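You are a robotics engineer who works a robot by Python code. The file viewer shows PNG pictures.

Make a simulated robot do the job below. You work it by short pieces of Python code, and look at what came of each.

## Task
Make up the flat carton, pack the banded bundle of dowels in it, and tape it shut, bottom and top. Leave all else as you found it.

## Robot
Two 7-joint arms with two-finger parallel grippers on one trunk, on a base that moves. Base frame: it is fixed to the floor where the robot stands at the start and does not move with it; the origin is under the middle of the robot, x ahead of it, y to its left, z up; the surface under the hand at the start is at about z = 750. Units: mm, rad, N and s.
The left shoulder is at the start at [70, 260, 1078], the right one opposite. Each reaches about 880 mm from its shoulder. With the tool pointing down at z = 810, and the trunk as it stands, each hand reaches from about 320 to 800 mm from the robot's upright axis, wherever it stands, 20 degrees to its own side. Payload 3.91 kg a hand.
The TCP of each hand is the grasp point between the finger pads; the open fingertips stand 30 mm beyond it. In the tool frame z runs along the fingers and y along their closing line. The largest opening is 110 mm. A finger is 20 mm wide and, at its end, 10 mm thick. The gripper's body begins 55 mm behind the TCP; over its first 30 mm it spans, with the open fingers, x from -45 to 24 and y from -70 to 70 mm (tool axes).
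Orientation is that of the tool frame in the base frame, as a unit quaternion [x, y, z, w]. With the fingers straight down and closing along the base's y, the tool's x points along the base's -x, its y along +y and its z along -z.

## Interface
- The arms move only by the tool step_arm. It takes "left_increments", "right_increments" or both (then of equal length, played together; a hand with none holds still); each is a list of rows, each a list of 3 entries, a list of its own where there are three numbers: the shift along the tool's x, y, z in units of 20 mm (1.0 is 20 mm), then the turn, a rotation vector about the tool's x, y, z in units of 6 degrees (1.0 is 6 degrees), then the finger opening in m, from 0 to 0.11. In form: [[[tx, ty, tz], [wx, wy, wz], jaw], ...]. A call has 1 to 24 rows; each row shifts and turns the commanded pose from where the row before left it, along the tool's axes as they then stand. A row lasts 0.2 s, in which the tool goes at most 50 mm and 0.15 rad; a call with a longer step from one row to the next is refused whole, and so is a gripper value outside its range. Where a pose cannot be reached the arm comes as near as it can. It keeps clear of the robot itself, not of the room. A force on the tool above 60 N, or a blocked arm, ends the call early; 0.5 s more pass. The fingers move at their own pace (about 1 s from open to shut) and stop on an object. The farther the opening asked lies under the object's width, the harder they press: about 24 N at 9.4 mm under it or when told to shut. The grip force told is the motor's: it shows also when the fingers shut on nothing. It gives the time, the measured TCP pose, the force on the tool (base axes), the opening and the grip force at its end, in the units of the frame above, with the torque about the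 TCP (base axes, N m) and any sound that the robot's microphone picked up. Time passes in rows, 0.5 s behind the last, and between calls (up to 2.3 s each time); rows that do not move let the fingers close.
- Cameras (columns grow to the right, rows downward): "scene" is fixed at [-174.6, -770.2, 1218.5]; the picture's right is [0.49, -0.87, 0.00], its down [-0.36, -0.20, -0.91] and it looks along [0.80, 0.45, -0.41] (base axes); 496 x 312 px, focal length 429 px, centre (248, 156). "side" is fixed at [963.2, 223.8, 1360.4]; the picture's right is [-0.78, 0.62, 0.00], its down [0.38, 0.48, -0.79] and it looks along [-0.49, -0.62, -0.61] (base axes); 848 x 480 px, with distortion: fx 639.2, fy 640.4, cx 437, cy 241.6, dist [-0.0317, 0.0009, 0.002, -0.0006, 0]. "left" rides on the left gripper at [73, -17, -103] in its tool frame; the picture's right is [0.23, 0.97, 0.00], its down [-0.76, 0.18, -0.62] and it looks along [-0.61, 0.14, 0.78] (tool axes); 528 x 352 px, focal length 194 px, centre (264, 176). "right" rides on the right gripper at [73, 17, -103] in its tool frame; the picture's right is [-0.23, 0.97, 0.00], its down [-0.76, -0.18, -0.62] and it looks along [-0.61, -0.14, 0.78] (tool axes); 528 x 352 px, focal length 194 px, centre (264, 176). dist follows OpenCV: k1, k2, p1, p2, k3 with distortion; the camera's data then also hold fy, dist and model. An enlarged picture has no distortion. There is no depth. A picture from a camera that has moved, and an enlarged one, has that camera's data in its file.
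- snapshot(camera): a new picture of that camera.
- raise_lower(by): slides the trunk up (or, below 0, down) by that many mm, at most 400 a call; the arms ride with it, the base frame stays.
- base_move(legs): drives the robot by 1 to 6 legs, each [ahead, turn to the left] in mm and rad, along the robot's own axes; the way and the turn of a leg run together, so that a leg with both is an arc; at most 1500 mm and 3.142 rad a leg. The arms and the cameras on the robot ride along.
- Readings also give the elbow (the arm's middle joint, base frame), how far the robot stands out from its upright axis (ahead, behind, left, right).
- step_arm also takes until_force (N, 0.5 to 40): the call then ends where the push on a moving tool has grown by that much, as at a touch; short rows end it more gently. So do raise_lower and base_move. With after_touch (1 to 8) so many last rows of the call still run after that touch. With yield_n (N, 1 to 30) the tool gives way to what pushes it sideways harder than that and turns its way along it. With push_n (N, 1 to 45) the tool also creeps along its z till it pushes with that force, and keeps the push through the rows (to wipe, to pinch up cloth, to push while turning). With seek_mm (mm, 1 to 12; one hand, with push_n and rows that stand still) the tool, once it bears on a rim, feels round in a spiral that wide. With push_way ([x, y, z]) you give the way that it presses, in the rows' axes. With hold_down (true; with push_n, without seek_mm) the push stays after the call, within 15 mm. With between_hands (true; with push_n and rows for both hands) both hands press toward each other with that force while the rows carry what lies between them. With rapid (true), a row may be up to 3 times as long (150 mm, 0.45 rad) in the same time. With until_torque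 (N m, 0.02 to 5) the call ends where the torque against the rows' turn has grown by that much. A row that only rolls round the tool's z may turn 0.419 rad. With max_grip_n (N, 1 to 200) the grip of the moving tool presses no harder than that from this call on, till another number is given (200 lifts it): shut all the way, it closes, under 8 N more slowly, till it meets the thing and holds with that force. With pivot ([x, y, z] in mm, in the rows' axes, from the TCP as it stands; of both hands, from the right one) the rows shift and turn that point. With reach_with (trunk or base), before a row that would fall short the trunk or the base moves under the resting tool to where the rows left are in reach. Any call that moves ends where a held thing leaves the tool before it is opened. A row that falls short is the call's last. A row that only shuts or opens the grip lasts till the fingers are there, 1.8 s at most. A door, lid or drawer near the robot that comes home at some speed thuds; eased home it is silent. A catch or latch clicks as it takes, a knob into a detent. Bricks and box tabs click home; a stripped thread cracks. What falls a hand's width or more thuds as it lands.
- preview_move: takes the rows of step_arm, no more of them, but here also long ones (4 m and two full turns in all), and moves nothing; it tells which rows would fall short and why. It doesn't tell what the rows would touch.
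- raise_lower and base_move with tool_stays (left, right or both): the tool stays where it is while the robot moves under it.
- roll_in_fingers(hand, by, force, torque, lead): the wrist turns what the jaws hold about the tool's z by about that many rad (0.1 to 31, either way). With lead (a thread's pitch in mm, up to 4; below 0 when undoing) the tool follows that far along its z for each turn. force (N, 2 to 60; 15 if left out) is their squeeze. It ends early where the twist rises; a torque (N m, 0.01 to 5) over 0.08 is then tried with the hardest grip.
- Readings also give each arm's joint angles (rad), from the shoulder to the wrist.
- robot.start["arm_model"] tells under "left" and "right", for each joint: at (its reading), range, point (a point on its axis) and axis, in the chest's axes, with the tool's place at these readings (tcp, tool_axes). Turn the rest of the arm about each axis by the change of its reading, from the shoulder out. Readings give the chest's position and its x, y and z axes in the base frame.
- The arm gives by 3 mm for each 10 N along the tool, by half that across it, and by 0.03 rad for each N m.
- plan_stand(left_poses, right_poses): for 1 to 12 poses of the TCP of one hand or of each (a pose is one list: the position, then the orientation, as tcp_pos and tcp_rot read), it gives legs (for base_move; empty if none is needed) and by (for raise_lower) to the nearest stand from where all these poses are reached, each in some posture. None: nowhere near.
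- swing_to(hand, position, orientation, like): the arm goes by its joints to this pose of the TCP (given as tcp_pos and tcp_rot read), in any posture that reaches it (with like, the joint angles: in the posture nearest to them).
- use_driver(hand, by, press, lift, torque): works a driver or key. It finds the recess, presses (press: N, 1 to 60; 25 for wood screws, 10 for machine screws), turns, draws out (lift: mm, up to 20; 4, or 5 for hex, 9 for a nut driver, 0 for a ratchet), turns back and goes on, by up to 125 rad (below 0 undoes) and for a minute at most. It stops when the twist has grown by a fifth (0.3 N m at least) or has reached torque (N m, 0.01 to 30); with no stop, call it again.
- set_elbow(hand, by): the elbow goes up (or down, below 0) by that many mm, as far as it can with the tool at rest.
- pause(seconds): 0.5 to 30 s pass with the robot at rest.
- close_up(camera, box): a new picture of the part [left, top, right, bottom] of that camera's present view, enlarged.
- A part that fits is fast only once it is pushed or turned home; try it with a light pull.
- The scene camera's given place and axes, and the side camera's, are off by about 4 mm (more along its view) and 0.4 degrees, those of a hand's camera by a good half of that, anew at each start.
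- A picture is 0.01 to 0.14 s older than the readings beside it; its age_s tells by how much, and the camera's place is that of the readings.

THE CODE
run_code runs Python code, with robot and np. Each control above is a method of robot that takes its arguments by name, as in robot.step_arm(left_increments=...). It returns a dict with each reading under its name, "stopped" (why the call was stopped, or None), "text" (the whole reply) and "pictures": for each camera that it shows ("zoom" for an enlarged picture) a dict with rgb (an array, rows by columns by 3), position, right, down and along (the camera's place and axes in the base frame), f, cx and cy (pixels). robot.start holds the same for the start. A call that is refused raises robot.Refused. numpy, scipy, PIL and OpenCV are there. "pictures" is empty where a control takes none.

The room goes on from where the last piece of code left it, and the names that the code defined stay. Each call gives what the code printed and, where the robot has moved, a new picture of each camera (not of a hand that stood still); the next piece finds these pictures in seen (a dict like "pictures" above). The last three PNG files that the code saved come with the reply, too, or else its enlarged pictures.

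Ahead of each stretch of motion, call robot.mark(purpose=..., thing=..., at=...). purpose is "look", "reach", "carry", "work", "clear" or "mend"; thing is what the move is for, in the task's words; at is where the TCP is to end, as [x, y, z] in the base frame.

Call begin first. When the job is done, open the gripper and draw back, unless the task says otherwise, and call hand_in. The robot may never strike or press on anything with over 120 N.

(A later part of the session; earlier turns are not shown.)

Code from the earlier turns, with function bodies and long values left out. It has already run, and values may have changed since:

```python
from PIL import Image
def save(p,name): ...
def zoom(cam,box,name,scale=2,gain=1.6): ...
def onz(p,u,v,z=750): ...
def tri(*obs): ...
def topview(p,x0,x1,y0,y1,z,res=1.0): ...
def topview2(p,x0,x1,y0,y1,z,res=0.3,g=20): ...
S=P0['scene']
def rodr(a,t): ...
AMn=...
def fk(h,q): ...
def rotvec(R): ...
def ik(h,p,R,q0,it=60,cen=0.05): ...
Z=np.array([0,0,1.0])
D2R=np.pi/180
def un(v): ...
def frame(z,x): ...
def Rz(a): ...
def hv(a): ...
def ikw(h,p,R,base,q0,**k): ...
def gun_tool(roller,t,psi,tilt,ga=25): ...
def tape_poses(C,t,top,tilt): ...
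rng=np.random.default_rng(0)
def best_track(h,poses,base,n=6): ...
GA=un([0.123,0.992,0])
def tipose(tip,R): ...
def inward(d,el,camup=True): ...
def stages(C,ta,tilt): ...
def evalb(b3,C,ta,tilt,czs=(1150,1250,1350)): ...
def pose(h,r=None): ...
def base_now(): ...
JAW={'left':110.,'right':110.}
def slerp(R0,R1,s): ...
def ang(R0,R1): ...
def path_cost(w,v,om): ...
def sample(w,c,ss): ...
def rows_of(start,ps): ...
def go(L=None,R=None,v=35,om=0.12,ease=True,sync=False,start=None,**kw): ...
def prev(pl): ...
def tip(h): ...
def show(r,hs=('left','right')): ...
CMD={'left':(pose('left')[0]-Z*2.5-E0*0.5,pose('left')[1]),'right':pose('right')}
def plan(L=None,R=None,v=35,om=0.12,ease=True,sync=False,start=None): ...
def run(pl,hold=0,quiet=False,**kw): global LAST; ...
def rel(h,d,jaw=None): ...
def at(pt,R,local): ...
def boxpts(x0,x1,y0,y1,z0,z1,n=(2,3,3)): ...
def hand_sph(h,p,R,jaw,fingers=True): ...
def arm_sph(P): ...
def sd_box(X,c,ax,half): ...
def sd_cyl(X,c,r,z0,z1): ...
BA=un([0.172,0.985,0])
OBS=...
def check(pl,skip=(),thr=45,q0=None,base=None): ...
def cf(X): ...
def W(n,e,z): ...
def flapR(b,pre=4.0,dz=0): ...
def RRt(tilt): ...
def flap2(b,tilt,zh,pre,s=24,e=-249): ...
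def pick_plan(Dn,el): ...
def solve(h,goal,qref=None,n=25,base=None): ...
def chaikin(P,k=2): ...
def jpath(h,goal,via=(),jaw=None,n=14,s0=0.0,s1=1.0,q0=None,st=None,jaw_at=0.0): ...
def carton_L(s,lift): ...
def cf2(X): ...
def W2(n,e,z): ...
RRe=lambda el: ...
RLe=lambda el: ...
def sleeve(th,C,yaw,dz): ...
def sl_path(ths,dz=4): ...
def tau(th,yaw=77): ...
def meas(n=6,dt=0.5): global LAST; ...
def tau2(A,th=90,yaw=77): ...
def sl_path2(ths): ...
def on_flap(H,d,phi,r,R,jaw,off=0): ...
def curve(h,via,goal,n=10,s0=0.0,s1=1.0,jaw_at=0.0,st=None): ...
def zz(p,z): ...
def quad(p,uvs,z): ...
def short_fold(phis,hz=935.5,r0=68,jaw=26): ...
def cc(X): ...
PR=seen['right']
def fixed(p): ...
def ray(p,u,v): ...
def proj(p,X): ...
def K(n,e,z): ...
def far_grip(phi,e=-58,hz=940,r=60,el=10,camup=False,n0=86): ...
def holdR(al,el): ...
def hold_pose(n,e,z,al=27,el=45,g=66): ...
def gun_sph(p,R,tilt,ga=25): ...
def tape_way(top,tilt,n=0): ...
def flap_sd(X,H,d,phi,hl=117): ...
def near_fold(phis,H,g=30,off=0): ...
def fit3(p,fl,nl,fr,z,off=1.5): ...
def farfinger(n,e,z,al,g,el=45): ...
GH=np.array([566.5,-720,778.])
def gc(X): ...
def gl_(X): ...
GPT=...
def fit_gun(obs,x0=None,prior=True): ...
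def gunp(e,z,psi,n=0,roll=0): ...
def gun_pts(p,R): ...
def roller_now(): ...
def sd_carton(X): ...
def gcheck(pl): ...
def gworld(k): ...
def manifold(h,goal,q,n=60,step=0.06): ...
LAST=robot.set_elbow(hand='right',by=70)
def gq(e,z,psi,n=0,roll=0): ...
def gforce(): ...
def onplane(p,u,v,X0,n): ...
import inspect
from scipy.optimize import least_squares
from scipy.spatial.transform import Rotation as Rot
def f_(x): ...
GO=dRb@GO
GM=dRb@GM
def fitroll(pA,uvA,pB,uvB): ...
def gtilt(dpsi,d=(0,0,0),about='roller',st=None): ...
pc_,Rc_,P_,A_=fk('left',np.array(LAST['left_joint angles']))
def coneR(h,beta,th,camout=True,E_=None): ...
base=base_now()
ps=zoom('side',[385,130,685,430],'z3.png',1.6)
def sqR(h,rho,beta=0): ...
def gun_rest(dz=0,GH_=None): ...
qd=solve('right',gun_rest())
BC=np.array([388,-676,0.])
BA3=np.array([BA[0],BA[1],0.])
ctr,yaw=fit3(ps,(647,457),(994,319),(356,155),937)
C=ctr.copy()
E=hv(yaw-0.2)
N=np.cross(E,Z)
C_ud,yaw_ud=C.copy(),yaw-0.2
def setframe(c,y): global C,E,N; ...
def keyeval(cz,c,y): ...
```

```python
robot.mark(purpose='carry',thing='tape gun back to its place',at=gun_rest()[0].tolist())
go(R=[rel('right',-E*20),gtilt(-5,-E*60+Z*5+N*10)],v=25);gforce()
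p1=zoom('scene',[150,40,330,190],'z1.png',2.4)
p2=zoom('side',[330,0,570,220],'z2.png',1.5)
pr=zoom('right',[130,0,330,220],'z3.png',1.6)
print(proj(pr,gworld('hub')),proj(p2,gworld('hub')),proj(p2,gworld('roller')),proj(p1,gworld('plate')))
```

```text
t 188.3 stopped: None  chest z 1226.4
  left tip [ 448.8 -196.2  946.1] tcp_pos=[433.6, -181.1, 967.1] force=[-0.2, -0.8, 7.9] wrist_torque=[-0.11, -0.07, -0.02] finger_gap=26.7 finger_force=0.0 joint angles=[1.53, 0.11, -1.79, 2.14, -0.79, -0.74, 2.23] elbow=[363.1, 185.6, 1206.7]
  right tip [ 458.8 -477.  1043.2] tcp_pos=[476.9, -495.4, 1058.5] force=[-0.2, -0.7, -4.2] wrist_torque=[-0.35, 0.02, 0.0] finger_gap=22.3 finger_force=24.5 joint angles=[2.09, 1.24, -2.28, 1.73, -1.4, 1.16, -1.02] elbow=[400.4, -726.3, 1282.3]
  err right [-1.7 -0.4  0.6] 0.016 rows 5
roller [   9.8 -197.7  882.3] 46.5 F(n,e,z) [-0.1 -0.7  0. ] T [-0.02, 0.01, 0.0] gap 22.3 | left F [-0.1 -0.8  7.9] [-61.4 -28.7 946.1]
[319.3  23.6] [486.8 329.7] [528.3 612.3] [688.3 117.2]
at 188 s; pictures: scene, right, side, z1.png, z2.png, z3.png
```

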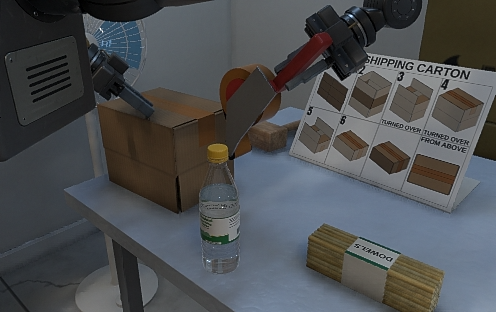

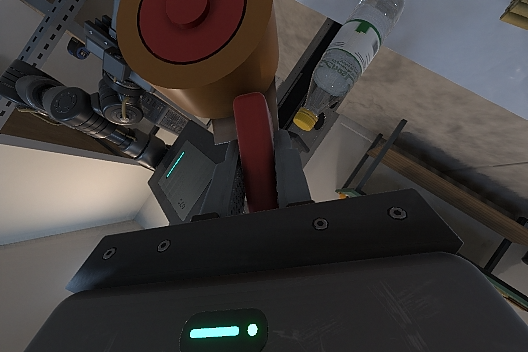

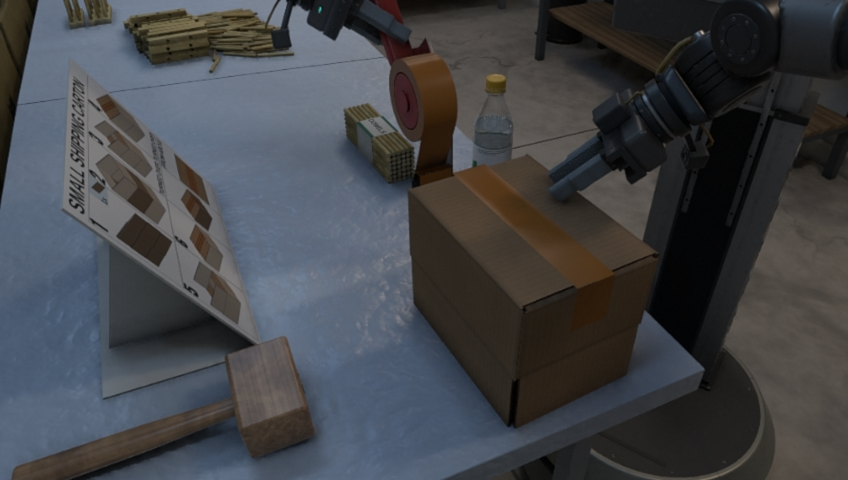

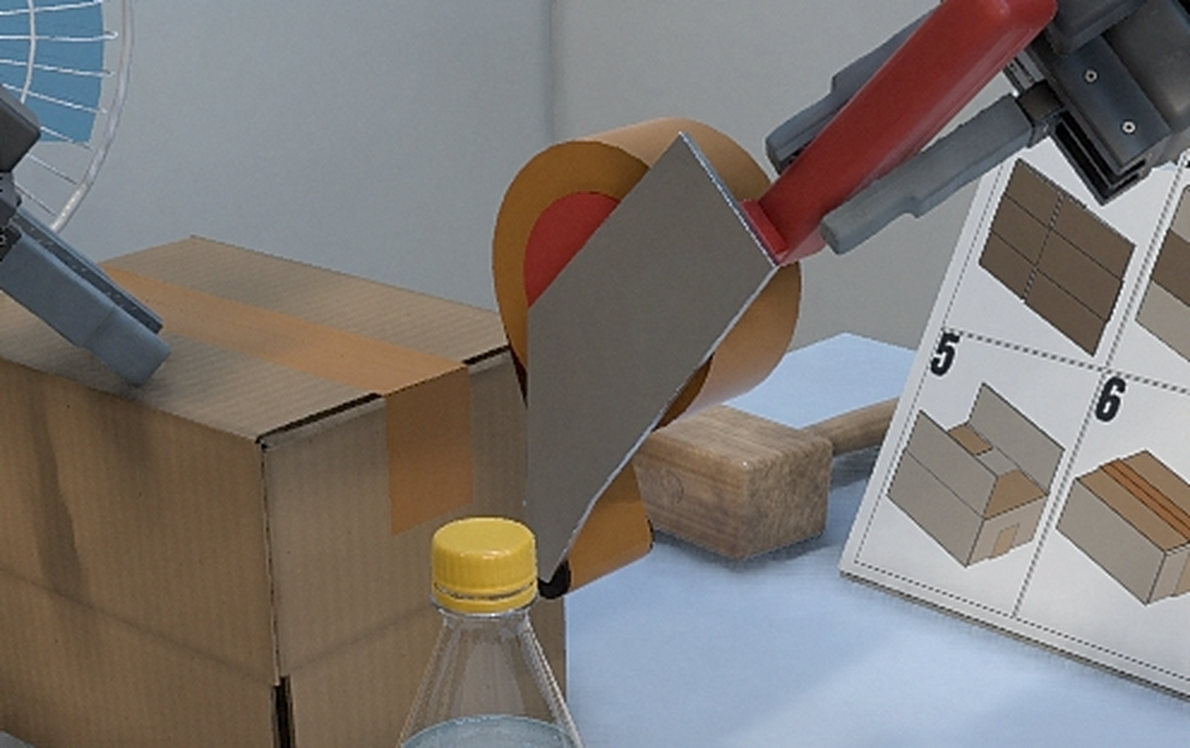

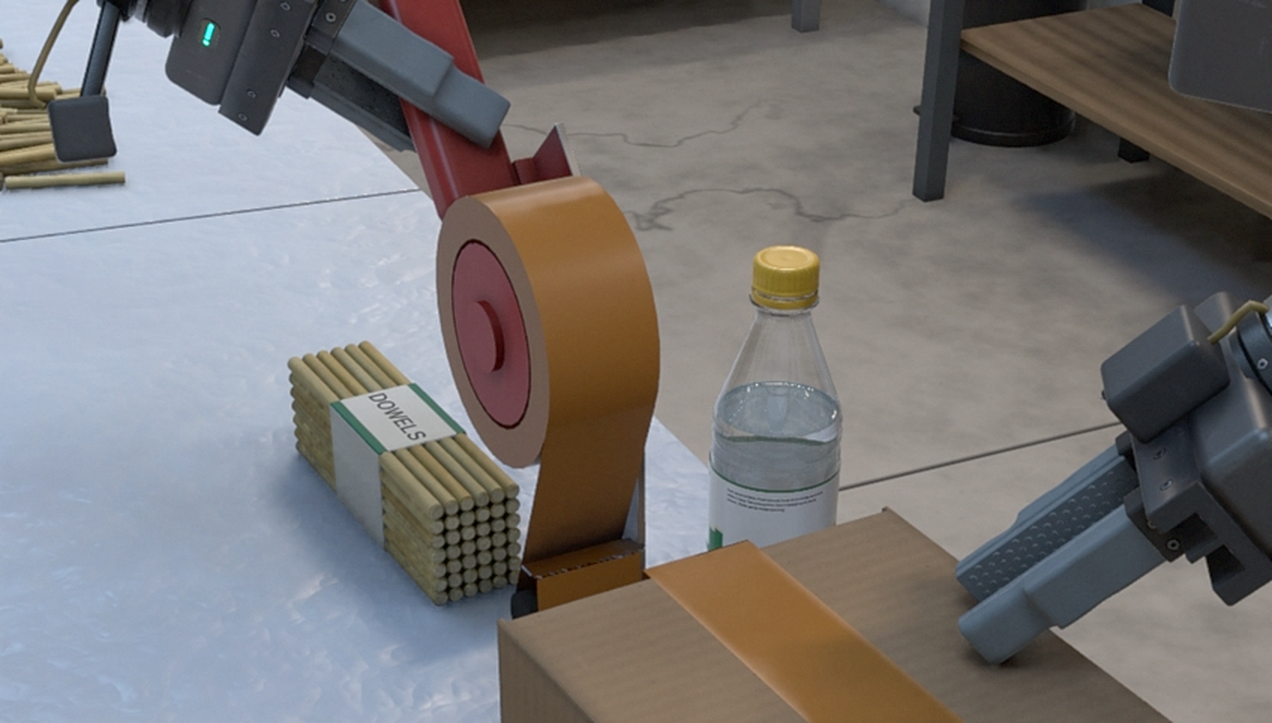

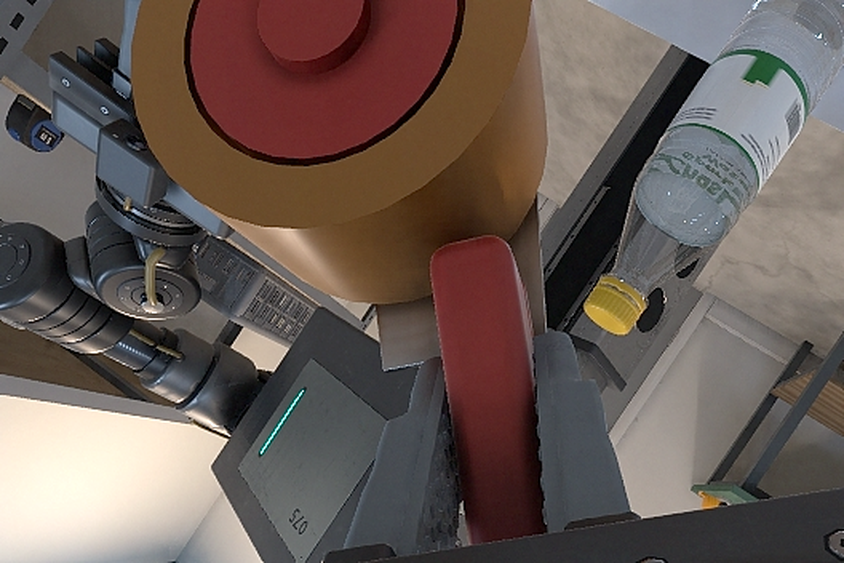

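```python
GPT['roller0']=np.array([231,34.1,-25.5])
def refit(obs,apply=False):
    global GO,GM
    p,R=pose('right')
    def f_(x):
        dR=Rot.from_rotvec(x[:3]).as_matrix();r=[]
        for k,pp,u,v in obs:
            X=p+R@(dR@(GO+GM@GPT[k])+x[3:]);oo,d=ray(pp,u,v);r+=list((X-oo)-d*((X-oo)@d))
        return np.r_[r,x[:3]/0.05,x[3:]/1.5]
    s=least_squares(f_,np.zeros(6));dR=Rot.from_rotvec(s.x[:3]).as_matrix()
    print('rot(a,b,c)',np.round(GM.T@s.x[:3]/D2R,2).tolist(),s.x[3:],'res',np.abs(s.fun).max().round(1))
    if apply: GO=dR@GO+s.x[3:];GM=dR@GM
refit([('hub',pr,312,12),('hub',p2,481,336),('plate',p1,681,133),('roller0',p1,550,578),('btip',p2,535,578)],True)
print('tilt',np.arctan2(GM[0,0],GM[2,0])/D2R,GM.T@-GO)
CMD['right']=pose('right')
ZS=857
gR=gun_rest(12)
wR=jpath('right',gun_rest(45),via=[[540,-640,1040]],s1=0.85)+[gR]
gL=(*tipose(K(0,122.5+22,ZS),sqR('left',100)),16)
st=(CMD['left'][0]+Z*22,CMD['left'][1])
wL=[st]+jpath('left',gL,via=[K(-50,120,1030),K(-10,200,960)],jaw=16,st=st,s0=0.1,s1=0.95)
pl=plan(L=wL,R=wR,v=32,om=0.14)
check(pl);gcheck(pl);print(prev(pl))
print('left-carton',[round((sd_carton(hand_sph('left',*s)[0])-hand_sph('left',*s)[1]).min()) for s in pl['left'][1]])
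```

```text
rot(a,b,c) [-1.78, 0.89, -0.88] [1.6 0.1 1.7] res 1.7
tilt 45.40104156082837 [17.2  1.1  6.8]
clear {'arms': (271, 0), 'l.arm-fan': (-11, 14)} of 21 ikerr {'left': 0, 'right': 20} {'left': [1.04, 0.07, -1.83, 0.35, 0.03, 1.69, -0.4], 'right': [1.09, 1.31, -2.05, 0.96, -0.28, 1.11, -2.58]}
gun clear {'table': (12, 20)}
right hand would fall short: row 5, 6, 7 (row 5: joint 3, 5 at its end (1 is at the shoulder); short by 15.0 mm and 0.087 rad; another posture of the arm reaches the last pose; with reach_with the robot looks for a place from which the rows are in reach)
left-carton [13, 26, 33, 39, 43, 47, 47, 44, 39, 33, 30, 32, 33, 34, 35, 35, 33, 31, 29, 25, 22]
at 188 s; pictures: scene, side
```

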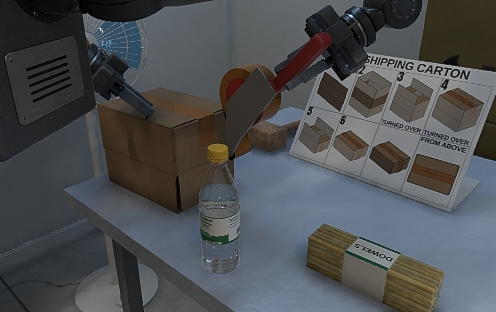

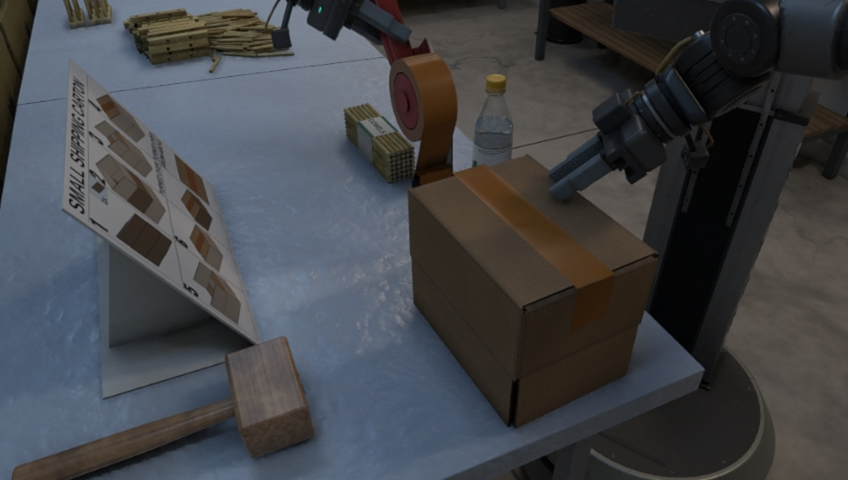

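```python
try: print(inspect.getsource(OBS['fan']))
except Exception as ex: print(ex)
print([OBS['fan'](np.array([[x,y,z]]))[0] for x,y,z in ((745,350,900),(570,180,860),(745,350,1300),(745,350,1100))])
pf=zoom('scene',[0,0,240,312],'z1.png',2.4)
pl_=zoom('left',[0,0,528,352],'z2.png',2.2)
pr=zoom('right',[0,0,528,352],'z3.png',2.2)
print(proj(pf,[745,350,900]),proj(pl_,[745,350,900]),proj(pr,[745,350,900]))
print([ (k,v['position']) for k,v in robot.start['pictures'].items()])
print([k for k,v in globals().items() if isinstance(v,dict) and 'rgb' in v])
```

```text
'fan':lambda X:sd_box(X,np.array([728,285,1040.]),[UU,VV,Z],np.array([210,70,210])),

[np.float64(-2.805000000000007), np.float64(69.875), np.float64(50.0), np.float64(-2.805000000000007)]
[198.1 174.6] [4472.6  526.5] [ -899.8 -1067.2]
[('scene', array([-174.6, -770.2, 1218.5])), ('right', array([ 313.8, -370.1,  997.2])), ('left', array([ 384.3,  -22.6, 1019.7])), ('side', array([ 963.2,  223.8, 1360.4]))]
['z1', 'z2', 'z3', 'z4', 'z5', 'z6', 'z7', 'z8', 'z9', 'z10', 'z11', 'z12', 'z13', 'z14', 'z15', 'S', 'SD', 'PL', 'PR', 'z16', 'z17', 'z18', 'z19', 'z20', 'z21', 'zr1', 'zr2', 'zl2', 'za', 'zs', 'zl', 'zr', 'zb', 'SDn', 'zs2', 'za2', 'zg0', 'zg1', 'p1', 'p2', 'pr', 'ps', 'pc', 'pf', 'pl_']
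at 188 s; pictures: z1.png, z2.png, z3.png
```

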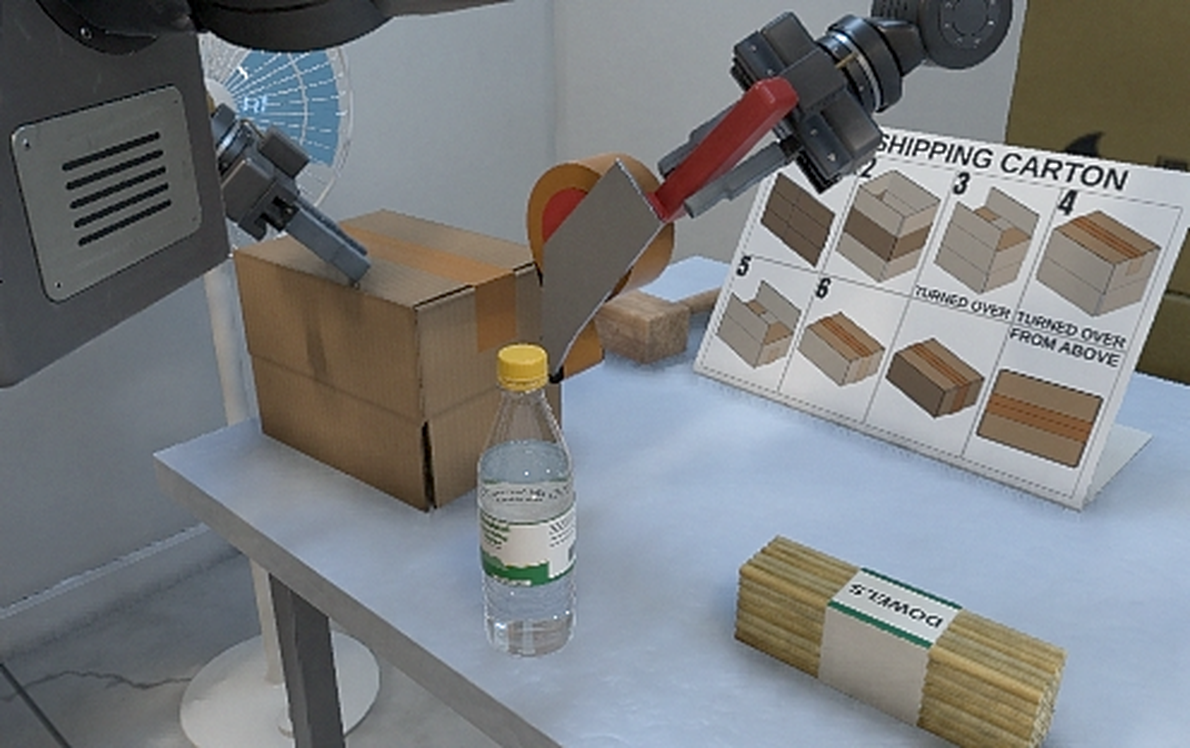

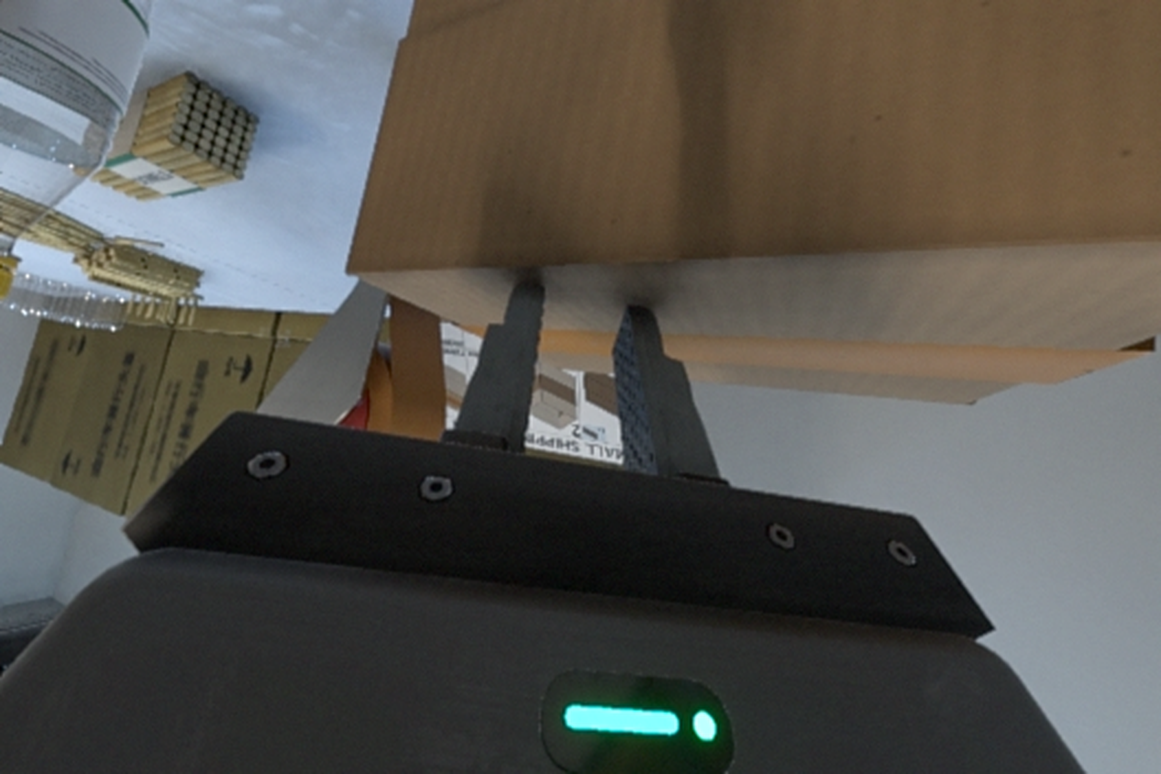

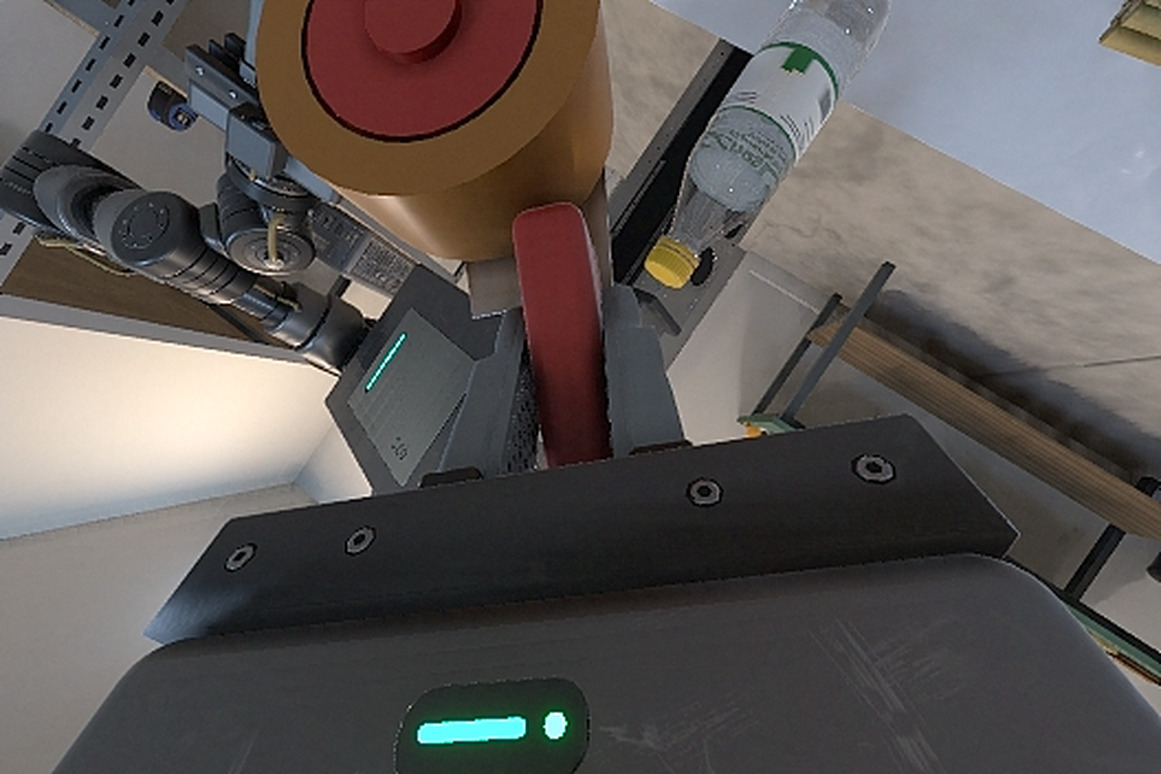

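```python
ALLP={k:v for k,v in globals().items() if isinstance(v,dict) and 'rgb' in v};ALLP.update({'st_'+k:v for k,v in robot.start['pictures'].items()})
for k,v in ALLP.items():
    s=v.get('scale',1);h_,w_=np.asarray(v['rgb']).shape[:2]
    hits=[]
    for X in ([728,285,1030],[560,320,1030],[745,350,500],[745,350,30]):
        if (np.array(X)-v['position'])@np.array(v['along'])>0:
            u=proj(v,X)/s
            if 0<u[0]<w_ and 0<u[1]<h_:hits.append(X[2])
    if hits:print(k,v['position'],hits)
a=np.asarray(robot.start['pictures']['scene']['rgb']).astype(float);Image.fromarray((255*np.clip(a*1.5/255,0,1)**.8).astype(np.uint8)).resize((1240,780),Image.LANCZOS).save('z1.png')
pf=zoom('scene',[60,0,170,120],'z2.png',2.4)
pf2=zoom('scene',[50,150,190,312],'z3.png',2.4)
```

```text
z7 [-174.6 -770.2 1218.5] [500]
z9 [ 313.8 -370.1  997.2] [30]
z12 [ 384.3  -22.6 1019.7] [30]
S [-174.6 -770.2 1218.5] [1030, 1030, 500, 30]
PR [ 450.4 -363.6 1050.2] [1030, 1030, 500, 30]
z19 [ 384.3  -22.6 1019.7] [30]
z21 [-174.6 -770.2 1218.5] [1030, 1030, 500]
za [-174.6 -770.2 1218.5] [1030]
zr [ 580.3 -761.5  957. ] [30]
zg0 [ 578.9 -745.7  903.1] [30]
zg1 [ 580.8 -746.   966.2] [30]
pc [-174.6 -770.2 1218.5] [500]
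pf [-174.6 -770.2 1218.5] [1030, 1030, 500, 30]
st_scene [-174.6 -770.2 1218.5] [1030, 1030, 500, 30]
st_right [ 313.8 -370.1  997.2] [30]
st_left [ 384.3  -22.6 1019.7] [500, 30]
at 188 s; pictures: z1.png, z2.png, z3.png
```

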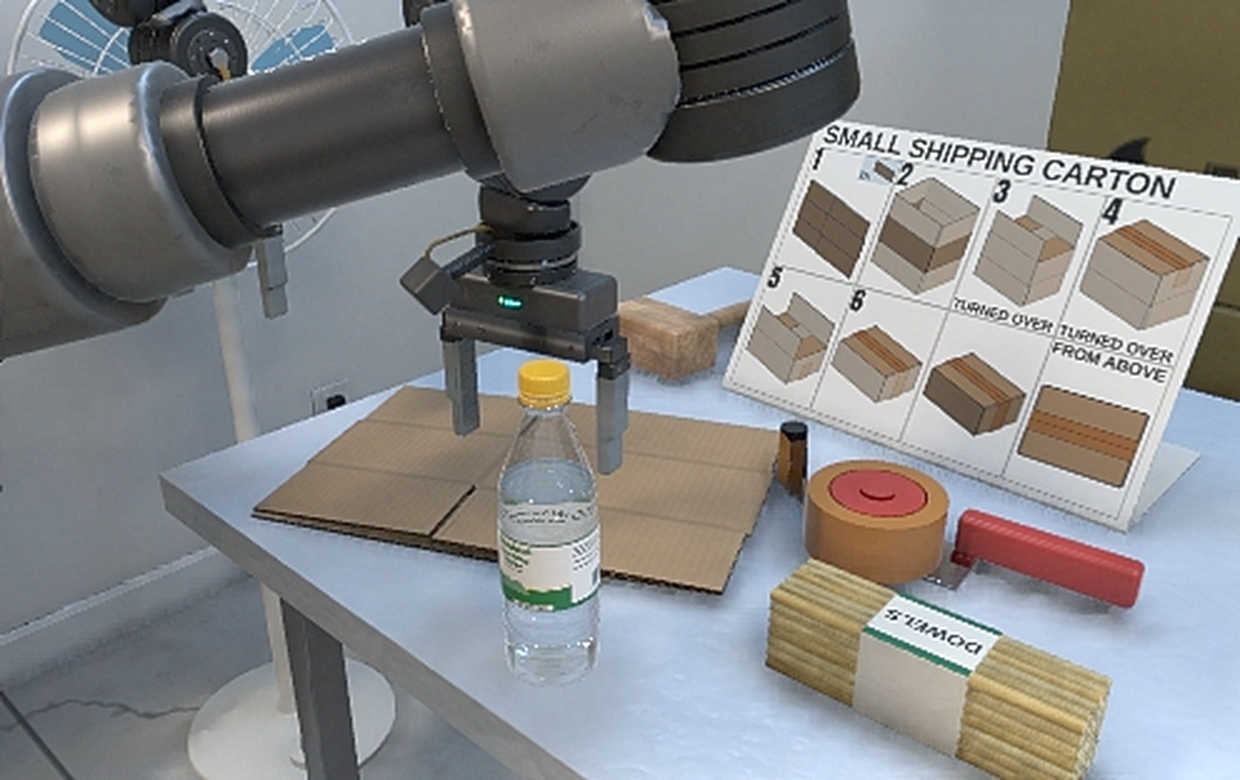

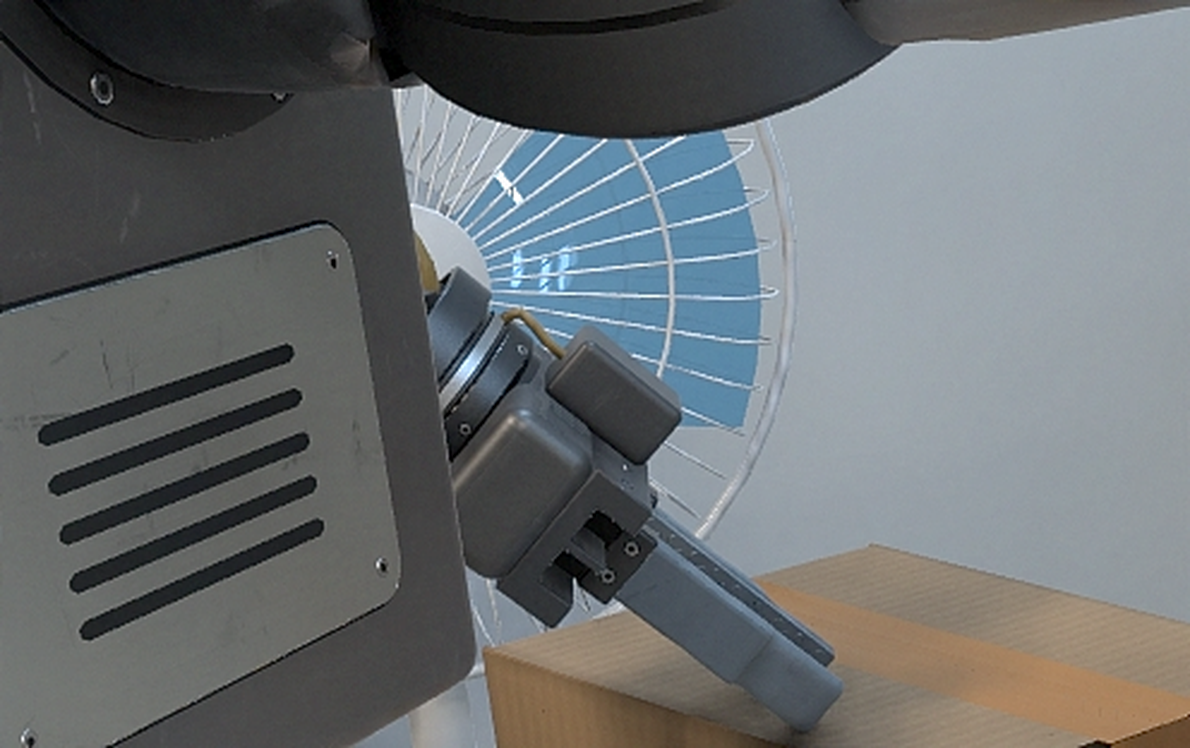

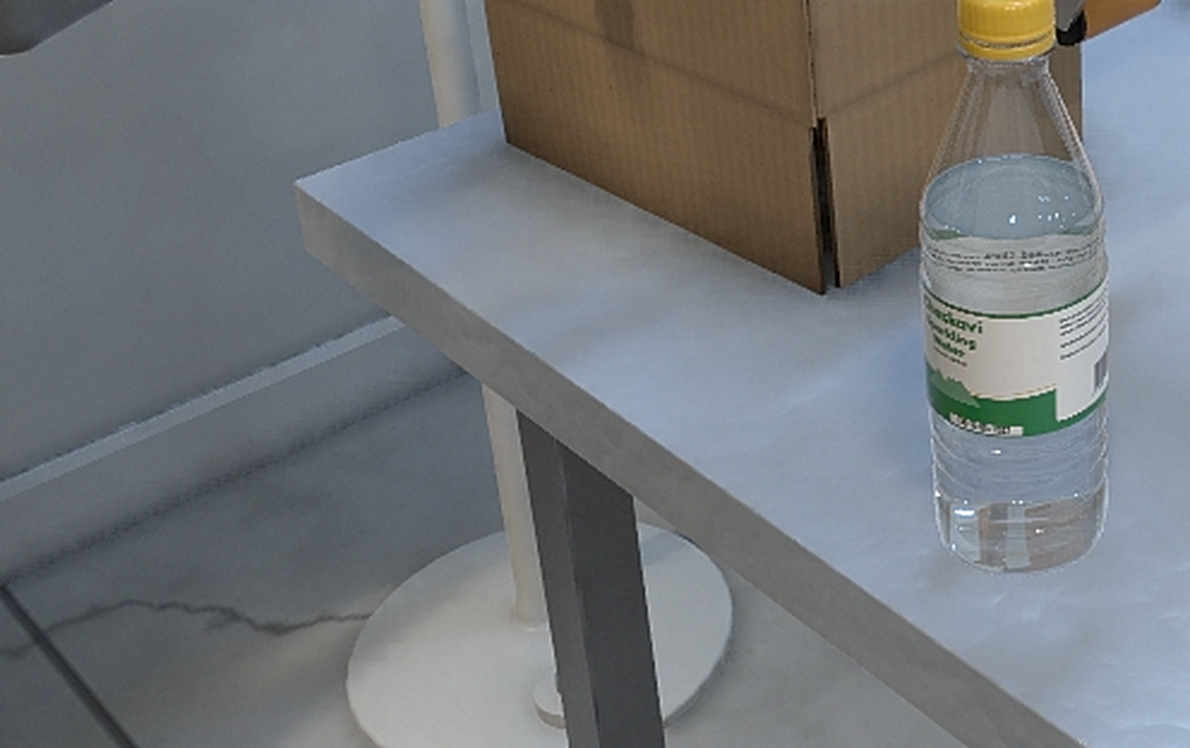

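```python
for k,nm,s in ((PR,'z1.png',2.6),(S,'z2.png',2.5)):
    a=np.asarray(k['rgb']).astype(float);Image.fromarray((255*np.clip(a*1.5/255,0,1)**.8).astype(np.uint8)).resize((int(a.shape[1]*s),int(a.shape[0]*s)),Image.LANCZOS).save(nm)
print(PR.get('scale'),S.get('scale'),proj(PR,[728,285,1030])*2.6)
print('pole base',onz(pf2,555,695,35),'base disc edges',onz(pf2,348,680,25),onz(pf2,733,615,25))
```

```text
None None [703.  693.5]
pole base [694.  280.9  35. ] base disc edges [628.6 455.7  25. ] [851.3 224.1  25. ]
at 188 s; pictures: z1.png, z2.png
```

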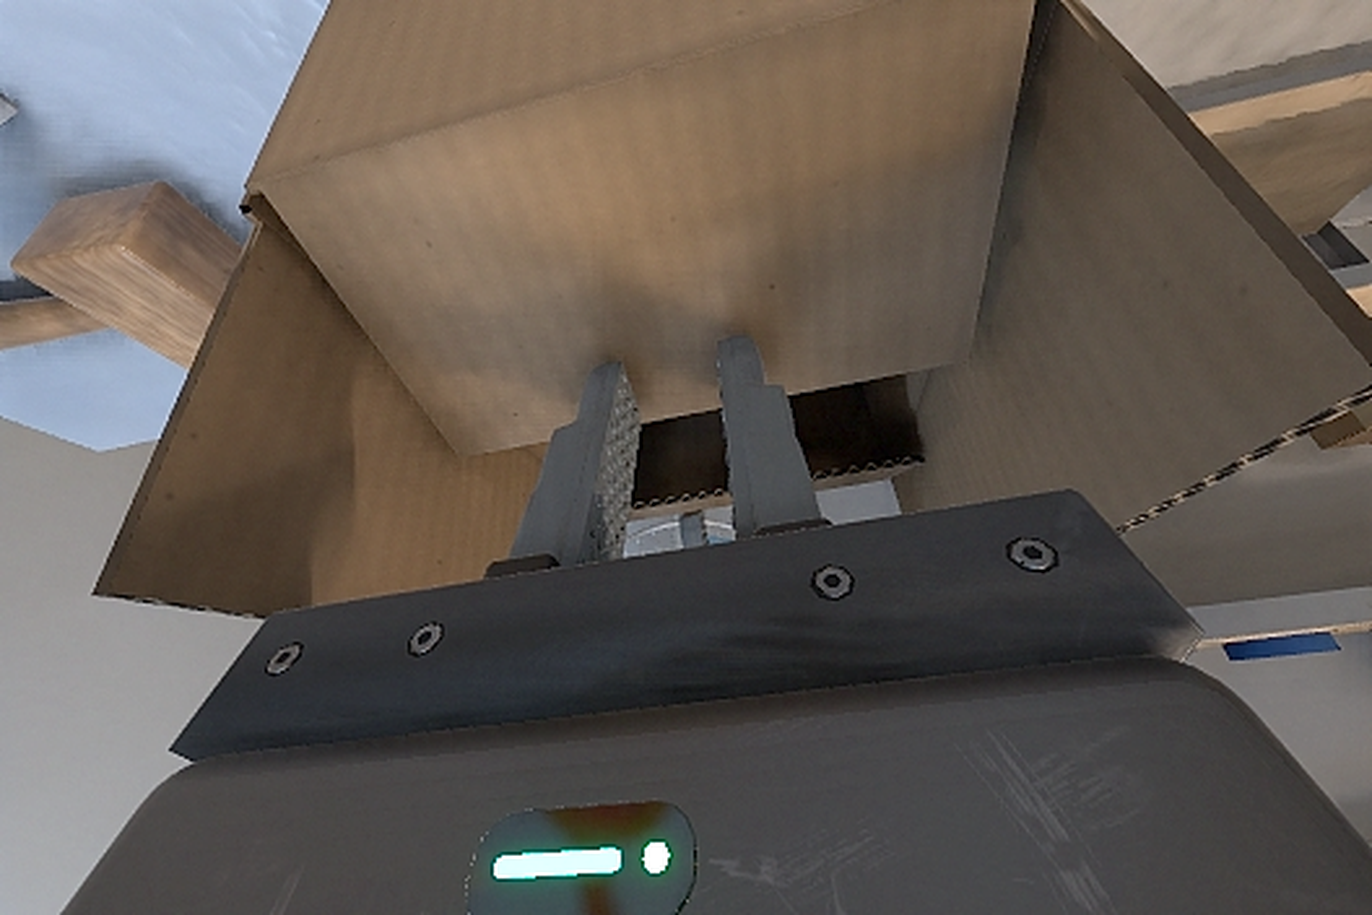

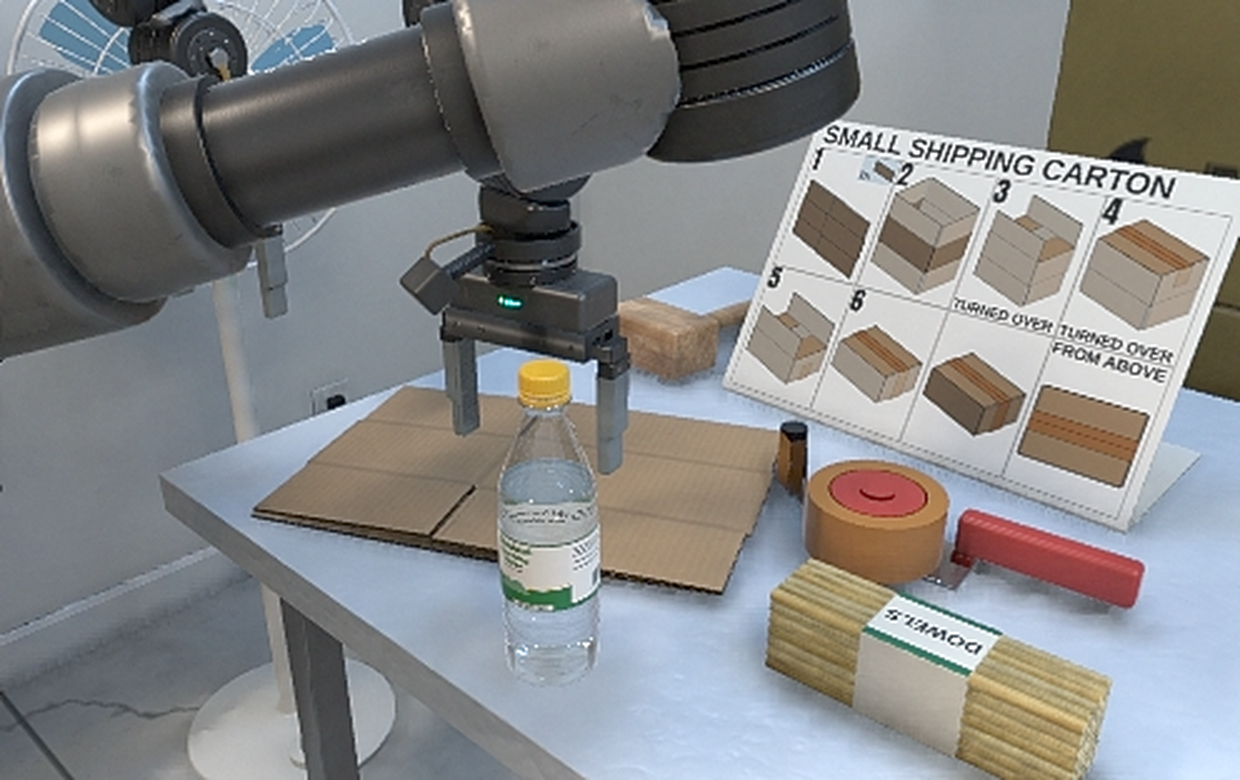

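```python
def hray(p,u,v):
    o,d=ray(p,u,v);return o[:2],d[:2]/np.linalg.norm(d[:2])
o1,d1=hray(PR,692/2.6,525/2.6);o2,d2=hray(pf2,448,40)
t=np.linalg.solve(np.column_stack([d1,-d2]),o2-o1);POLE=o1+d1*t[0];print('pole',POLE)
obs=[(S,u/2.5,v/2.5) for u,v in ((12,60),(30,0),(335,0),(350,35),(335,210),(290,250))]+[(pf,u,v) for u,v in ((762,125),(790,250),(775,400),(740,480),(705,530))]+[(PR,u/2.6,v/2.6) for u,v in ((630,527),(685,517),(735,527))]
def f_(x):
    f=hv(x[0]);c=np.r_[POLE+x[4:6],x[2]]+f*x[1];r=[]
    for p,u,v in obs: r.append(np.linalg.norm(onplane(p,u,v,c,f)-c)-x[3])
    return np.r_[r,(x[1]-70)/15,x[4:6]/5]
s=least_squares(f_,[-104,70,1030,200,0,0]);print(s.x,s.fun)
FF=hv(s.x[0]);FC=np.r_[POLE+s.x[4:6],s.x[2]]+FF*s.x[1];FR=s.x[3];print(FC)
# front cap of the cage
o,d=ray(pf,412,280);tt=np.linalg.lstsq(np.column_stack([d,-FF]),FC-o,rcond=None)[0];print('cap depth',tt[1],o+d*tt[0]-FC-FF*tt[1])
q=np.array(LAST['left_joint angles'])
for i,sx in enumerate(pl['left'][1]):
    q,ep,er,P=ikw('left',*sx[:2],base_now(),q,cen=0.03)
    if i%2==0:print(i,P[5],P[4],P[3])
```

```text
pole [742.7 343.2]
[-109.4  -35.2  981.8  227.5   32.4    1. ] [-1.3  1.3  3.7 -1.1  0.5 -4.9 -3.2 -0.2  1.4 -0.3 -2.5  8.9  1.9 -4.1 -7.   6.5  0.2]
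[786.8 377.4 981.8]
cap depth 23.788290921590484 [-0.2  0.1 -0.5]
0 [ 339.1  -86.3 1116. ] [ 352.8  -46.6 1181.2] [ 364.6  183.9 1220.7]
2 [ 376.1  -31.7 1145. ] [ 376.5   14.4 1207.3] [ 338.   243.9 1233.5]
4 [ 429.    29.2 1155.4] [ 413.2   78.6 1213. ] [ 309.7  288.  1228.2]
6 [ 468.    89.2 1137.8] [ 439.9  137.5 1191.5] [ 287.4  314.5 1208.1]
8 [ 496.6  136.5 1101.7] [ 460.   180.8 1153.8] [ 276.6  323.2 1183.9]
10 [ 516.7  168.8 1057.6] [ 474.2  208.1 1109.1] [ 274.6  320.  1159. ]
12 [ 532.6  189.2 1012.1] [ 485.3  222.7 1063.5] [ 279.2  307.6 1135.1]
14 [545.1 197.4 967.7] [ 493.4  225.3 1018.4] [ 287.4  287.3 1110.7]
16 [555.7 196.4 926.9] [499.3 218.6 975.3] [ 296.7  259.4 1085.3]
18 [566.5 190.2 890.7] [504.6 205.1 934.9] [ 306.   220.4 1058.1]
20 [573.7 181.7 857. ] [508.5 182.9 898.9] [ 314.6  155.2 1027.2]
at 188 s; pictures: none, as the robot has not moved
```

```python
from PIL import ImageDraw
def f2_(x,ob,yaw=None):
    f=hv(x[0]);c=np.r_[POLE+x[4:6],x[2]]+f*x[1];r=[]
    for p,u,v in ob: r.append(np.linalg.norm(onplane(p,u,v,c,f)-c)-x[3])
    return np.r_[r,x[4:6]/2,0 if yaw is None else (x[0]-yaw)*10]
a=np.asarray(PR['rgb']).astype(float)[180:230,225:325];im=Image.fromarray((255*np.clip(a*1.5/255,0,1)**.8).astype(np.uint8)).resize((1200,600),Image.LANCZOS);dr=ImageDraw.Draw(im)
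for yaw_,col in ((None,'red'),(-104,'green'),(-120,'blue')):
    s=least_squares(f2_,[-104,70,1030,200,0,0],args=(obs[:11],yaw_));print(s.x,np.abs(s.fun).max())
    f=hv(s.x[0]);c=np.r_[POLE+s.x[4:6],s.x[2]]+f*s.x[1]
    for t in np.linspace(-.6,.6,25):
        u=(proj(PR,c+s.x[3]*(-Z*np.cos(t)+np.cross(f,Z)*np.sin(t)))-[225,180])*12;dr.ellipse([u[0]-3,u[1]-3,u[0]+3,u[1]+3],fill=col)
im.save('z1.png')
```

```text
[-111.1   36.5  997.6  211.6   -0.3    0.1] 3.4511771359494787
[-104.1   36.6  999.1  220.2   -0.5    0.1] 5.660033954132018
[-120.    50.5  999.9  202.4   -1.     0.6] 5.721266220978066
at 188 s; pictures: z1.png
```

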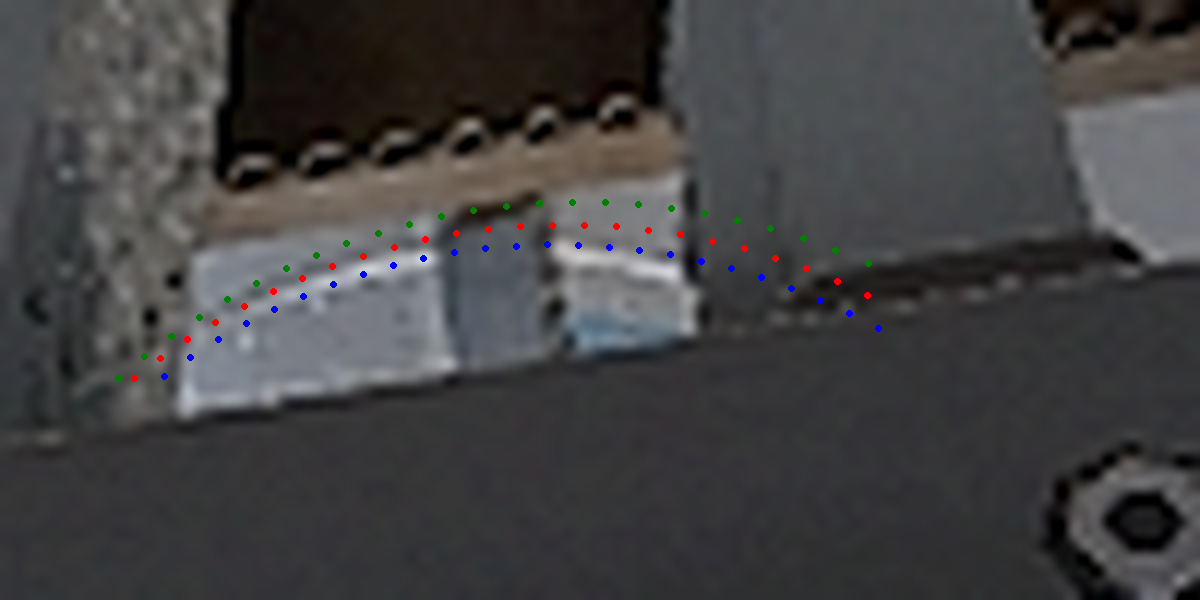

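```python
FC=np.array([730,309,998.]);FF=hv(-108)
def sd_fan(X):
    d=(X-FC)@FF;r=np.linalg.norm((X-FC)-np.outer(d,FF),axis=1);q=np.column_stack([r-215,np.abs(d)-45])
    return np.linalg.norm(np.maximum(q,0),axis=1)+np.minimum(q.max(1),0)
OBS['fan']=sd_fan
def jlin(h,goal,bump=(0,0,0),n=14,jaw=None,q0=None,st=None,jaw_at=0.0,q1=None):
    q0=np.array(LAST[h+'_joint angles'] if q0 is None else q0);st=st or CMD[h];q1=solve(h,goal,q0 if q1 is None else q1);bx,by,hd,cz=base_now();B=Rz(hd);o=np.array([bx,by,cz])
    F=lambda q:(B@fk(h,q)[0]+o,B@fk(h,q)[1]);a,b=F(q0),F(q1);out=[]
    for s in np.linspace(0,1,n+1)[1:]:
        p,R=F(q0+(q1-q0)*s)
        out.append((p+(st[0]-a[0])*(1-s)+(goal[0]-b[0])*s+np.array(bump)*4*s*(1-s),R@slerp(a[1].T@st[1],b[1].T@goal[1],s),jaw if (jaw is not None and s>jaw_at) else JAW[h]))
    return out
wR=jlin('right',gun_rest(40),bump=(0,25,10))+[gR]
print([np.round(w[0]).tolist() for w in wR[::2]])
wL=[st]+jpath('left',gL,via=[K(-50,110,1020),K(-10,192,960)],jaw=16,st=st,s0=0.15,s1=1.0)
pl=plan(L=wL,R=wR,v=32,om=0.14)
check(pl,thr=80);gcheck(pl);print(prev(pl))
print('left-carton',[round((sd_carton(hand_sph('left',*s)[0])-hand_sph('left',*s)[1]).min()) for s in pl['left'][1]])
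```

```text
[[490.0, -491.0, 1044.0], [515.0, -491.0, 1011.0], [536.0, -503.0, 976.0], [554.0, -528.0, 939.0], [565.0, -565.0, 903.0], [572.0, -614.0, 869.0], [572.0, -671.0, 838.0], [570.0, -703.0, 797.0]]
clear {'arms': (260, 0), 'l.arm-fan': (60, 15), 'r.hand-table': (56, 21)} of 22 ikerr {'left': 0, 'right': 0} {'left': [1.04, 0.07, -1.83, 0.35, 0.01, 1.69, -0.41], 'right': [1.07, 1.31, -2.01, 0.96, -0.33, 1.11, -2.61]}
gun clear {'carton': (-3, 5), 'table': (12, 21)}
every row is in reach
left-carton [13, 24, 31, 35, 37, 38, 37, 34, 29, 23, 23, 26, 26, 28, 28, 28, 28, 27, 25, 24, 23, 22]
at 188 s; pictures: scene, side
```

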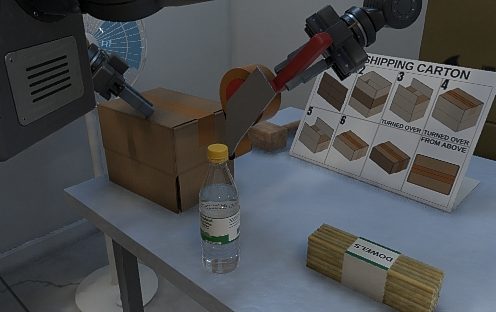

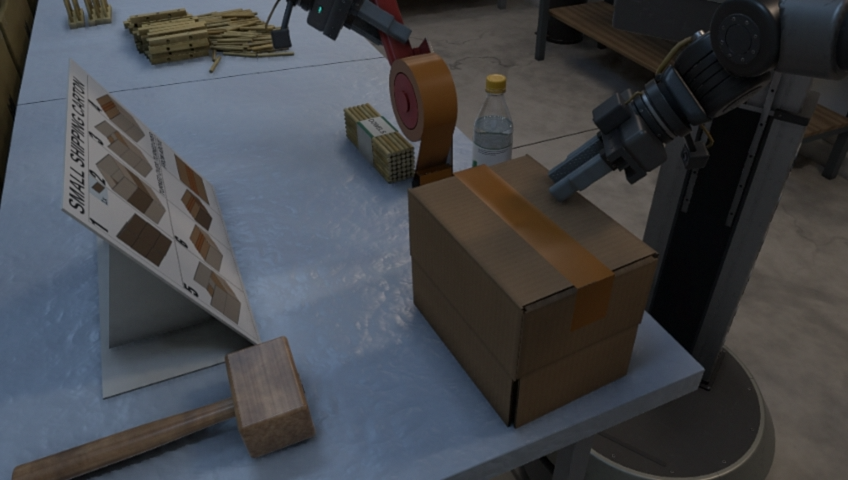

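```python
wR=jlin('right',gun_rest(40),bump=(10,-45,5))+[gR]
pl=plan(L=wL,R=wR,v=32,om=0.14)
check(pl,thr=80);gcheck(pl);t=prev(pl);print(t)
dmin=min(sd_carton(gun_pts(*s[:2])).min() for s in pl['right'][1])
if t.startswith('every') and dmin>35:
    robot.mark(purpose='carry',thing='tape gun back to its place; left hand to the end wall of the carton',at=gun_rest()[0].tolist())
    run(pl)
    p1=zoom('scene',[280,120,496,300],'z1.png',2.4)
    p2=zoom('side',[200,40,440,240],'z2.png',1.5)
    ps=zoom('side',[385,130,725,450],'z3.png',1.6)
    for k in ('hub','roller','btip','plate'):print(k,gworld(k),proj(p1,gworld(k)),proj(p2,gworld(k)))
```

```text
clear {'arms': (267, 0), 'l.arm-fan': (60, 15), 'r.hand-table': (56, 21)} of 22 ikerr {'left': 0, 'right': 0} {'left': [1.04, 0.07, -1.83, 0.35, 0.01, 1.69, -0.41], 'right': [1.09, 1.31, -2.06, 0.96, -0.28, 1.11, -2.57]}
gun clear {'carton': (50, 3), 'table': (12, 21)}
every row is in reach
t 193.2 stopped: None  chest z 1226.0
  left tip [535.9 -35.1 856.9] tcp_pos=[540.7, -5.5, 856.8] force=[0.1, 0.0, 0.1] wrist_torque=[0.02, 0.01, 0.03] finger_gap=16.5 finger_force=0.1 joint angles=[1.03, 0.09, -1.82, 0.39, 0.14, 1.67, -0.3] elbow=[309.9, 163.4, 1023.4]
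  right tip [ 571.6 -681.1  773.9] tcp_pos=[570.2, -702.1, 795.3] force=[0.2, -0.2, -4.2] wrist_torque=[-0.39, -0.06, -0.02] finger_gap=21.9 finger_force=23.7 joint angles=[1.1, 1.31, -2.07, 0.96, -0.27, 1.11, -2.57] elbow=[368.5, -744.0, 1157.0]
  err left [-1.9  0.2 -0.2] 0.004 rows 22
  err right [ 0.5  1.  -1.5] 0.004 rows 22
hub [ 556.2 -590.5  816.4] [588.4 293.3] [640.3 483.1]
roller [ 628.7 -493.7  814.9] [448.  193.5] [606.5 641.3]
btip [ 601.5 -501.5  814. ] [443.1 218.4] [654.6 611.1]
plate [ 532.2 -664.2  762.9] [721.5 459.5] [618.8 498.8]
at 193 s; pictures: scene, right, left, side, z1.png, z2.png, z3.png
```

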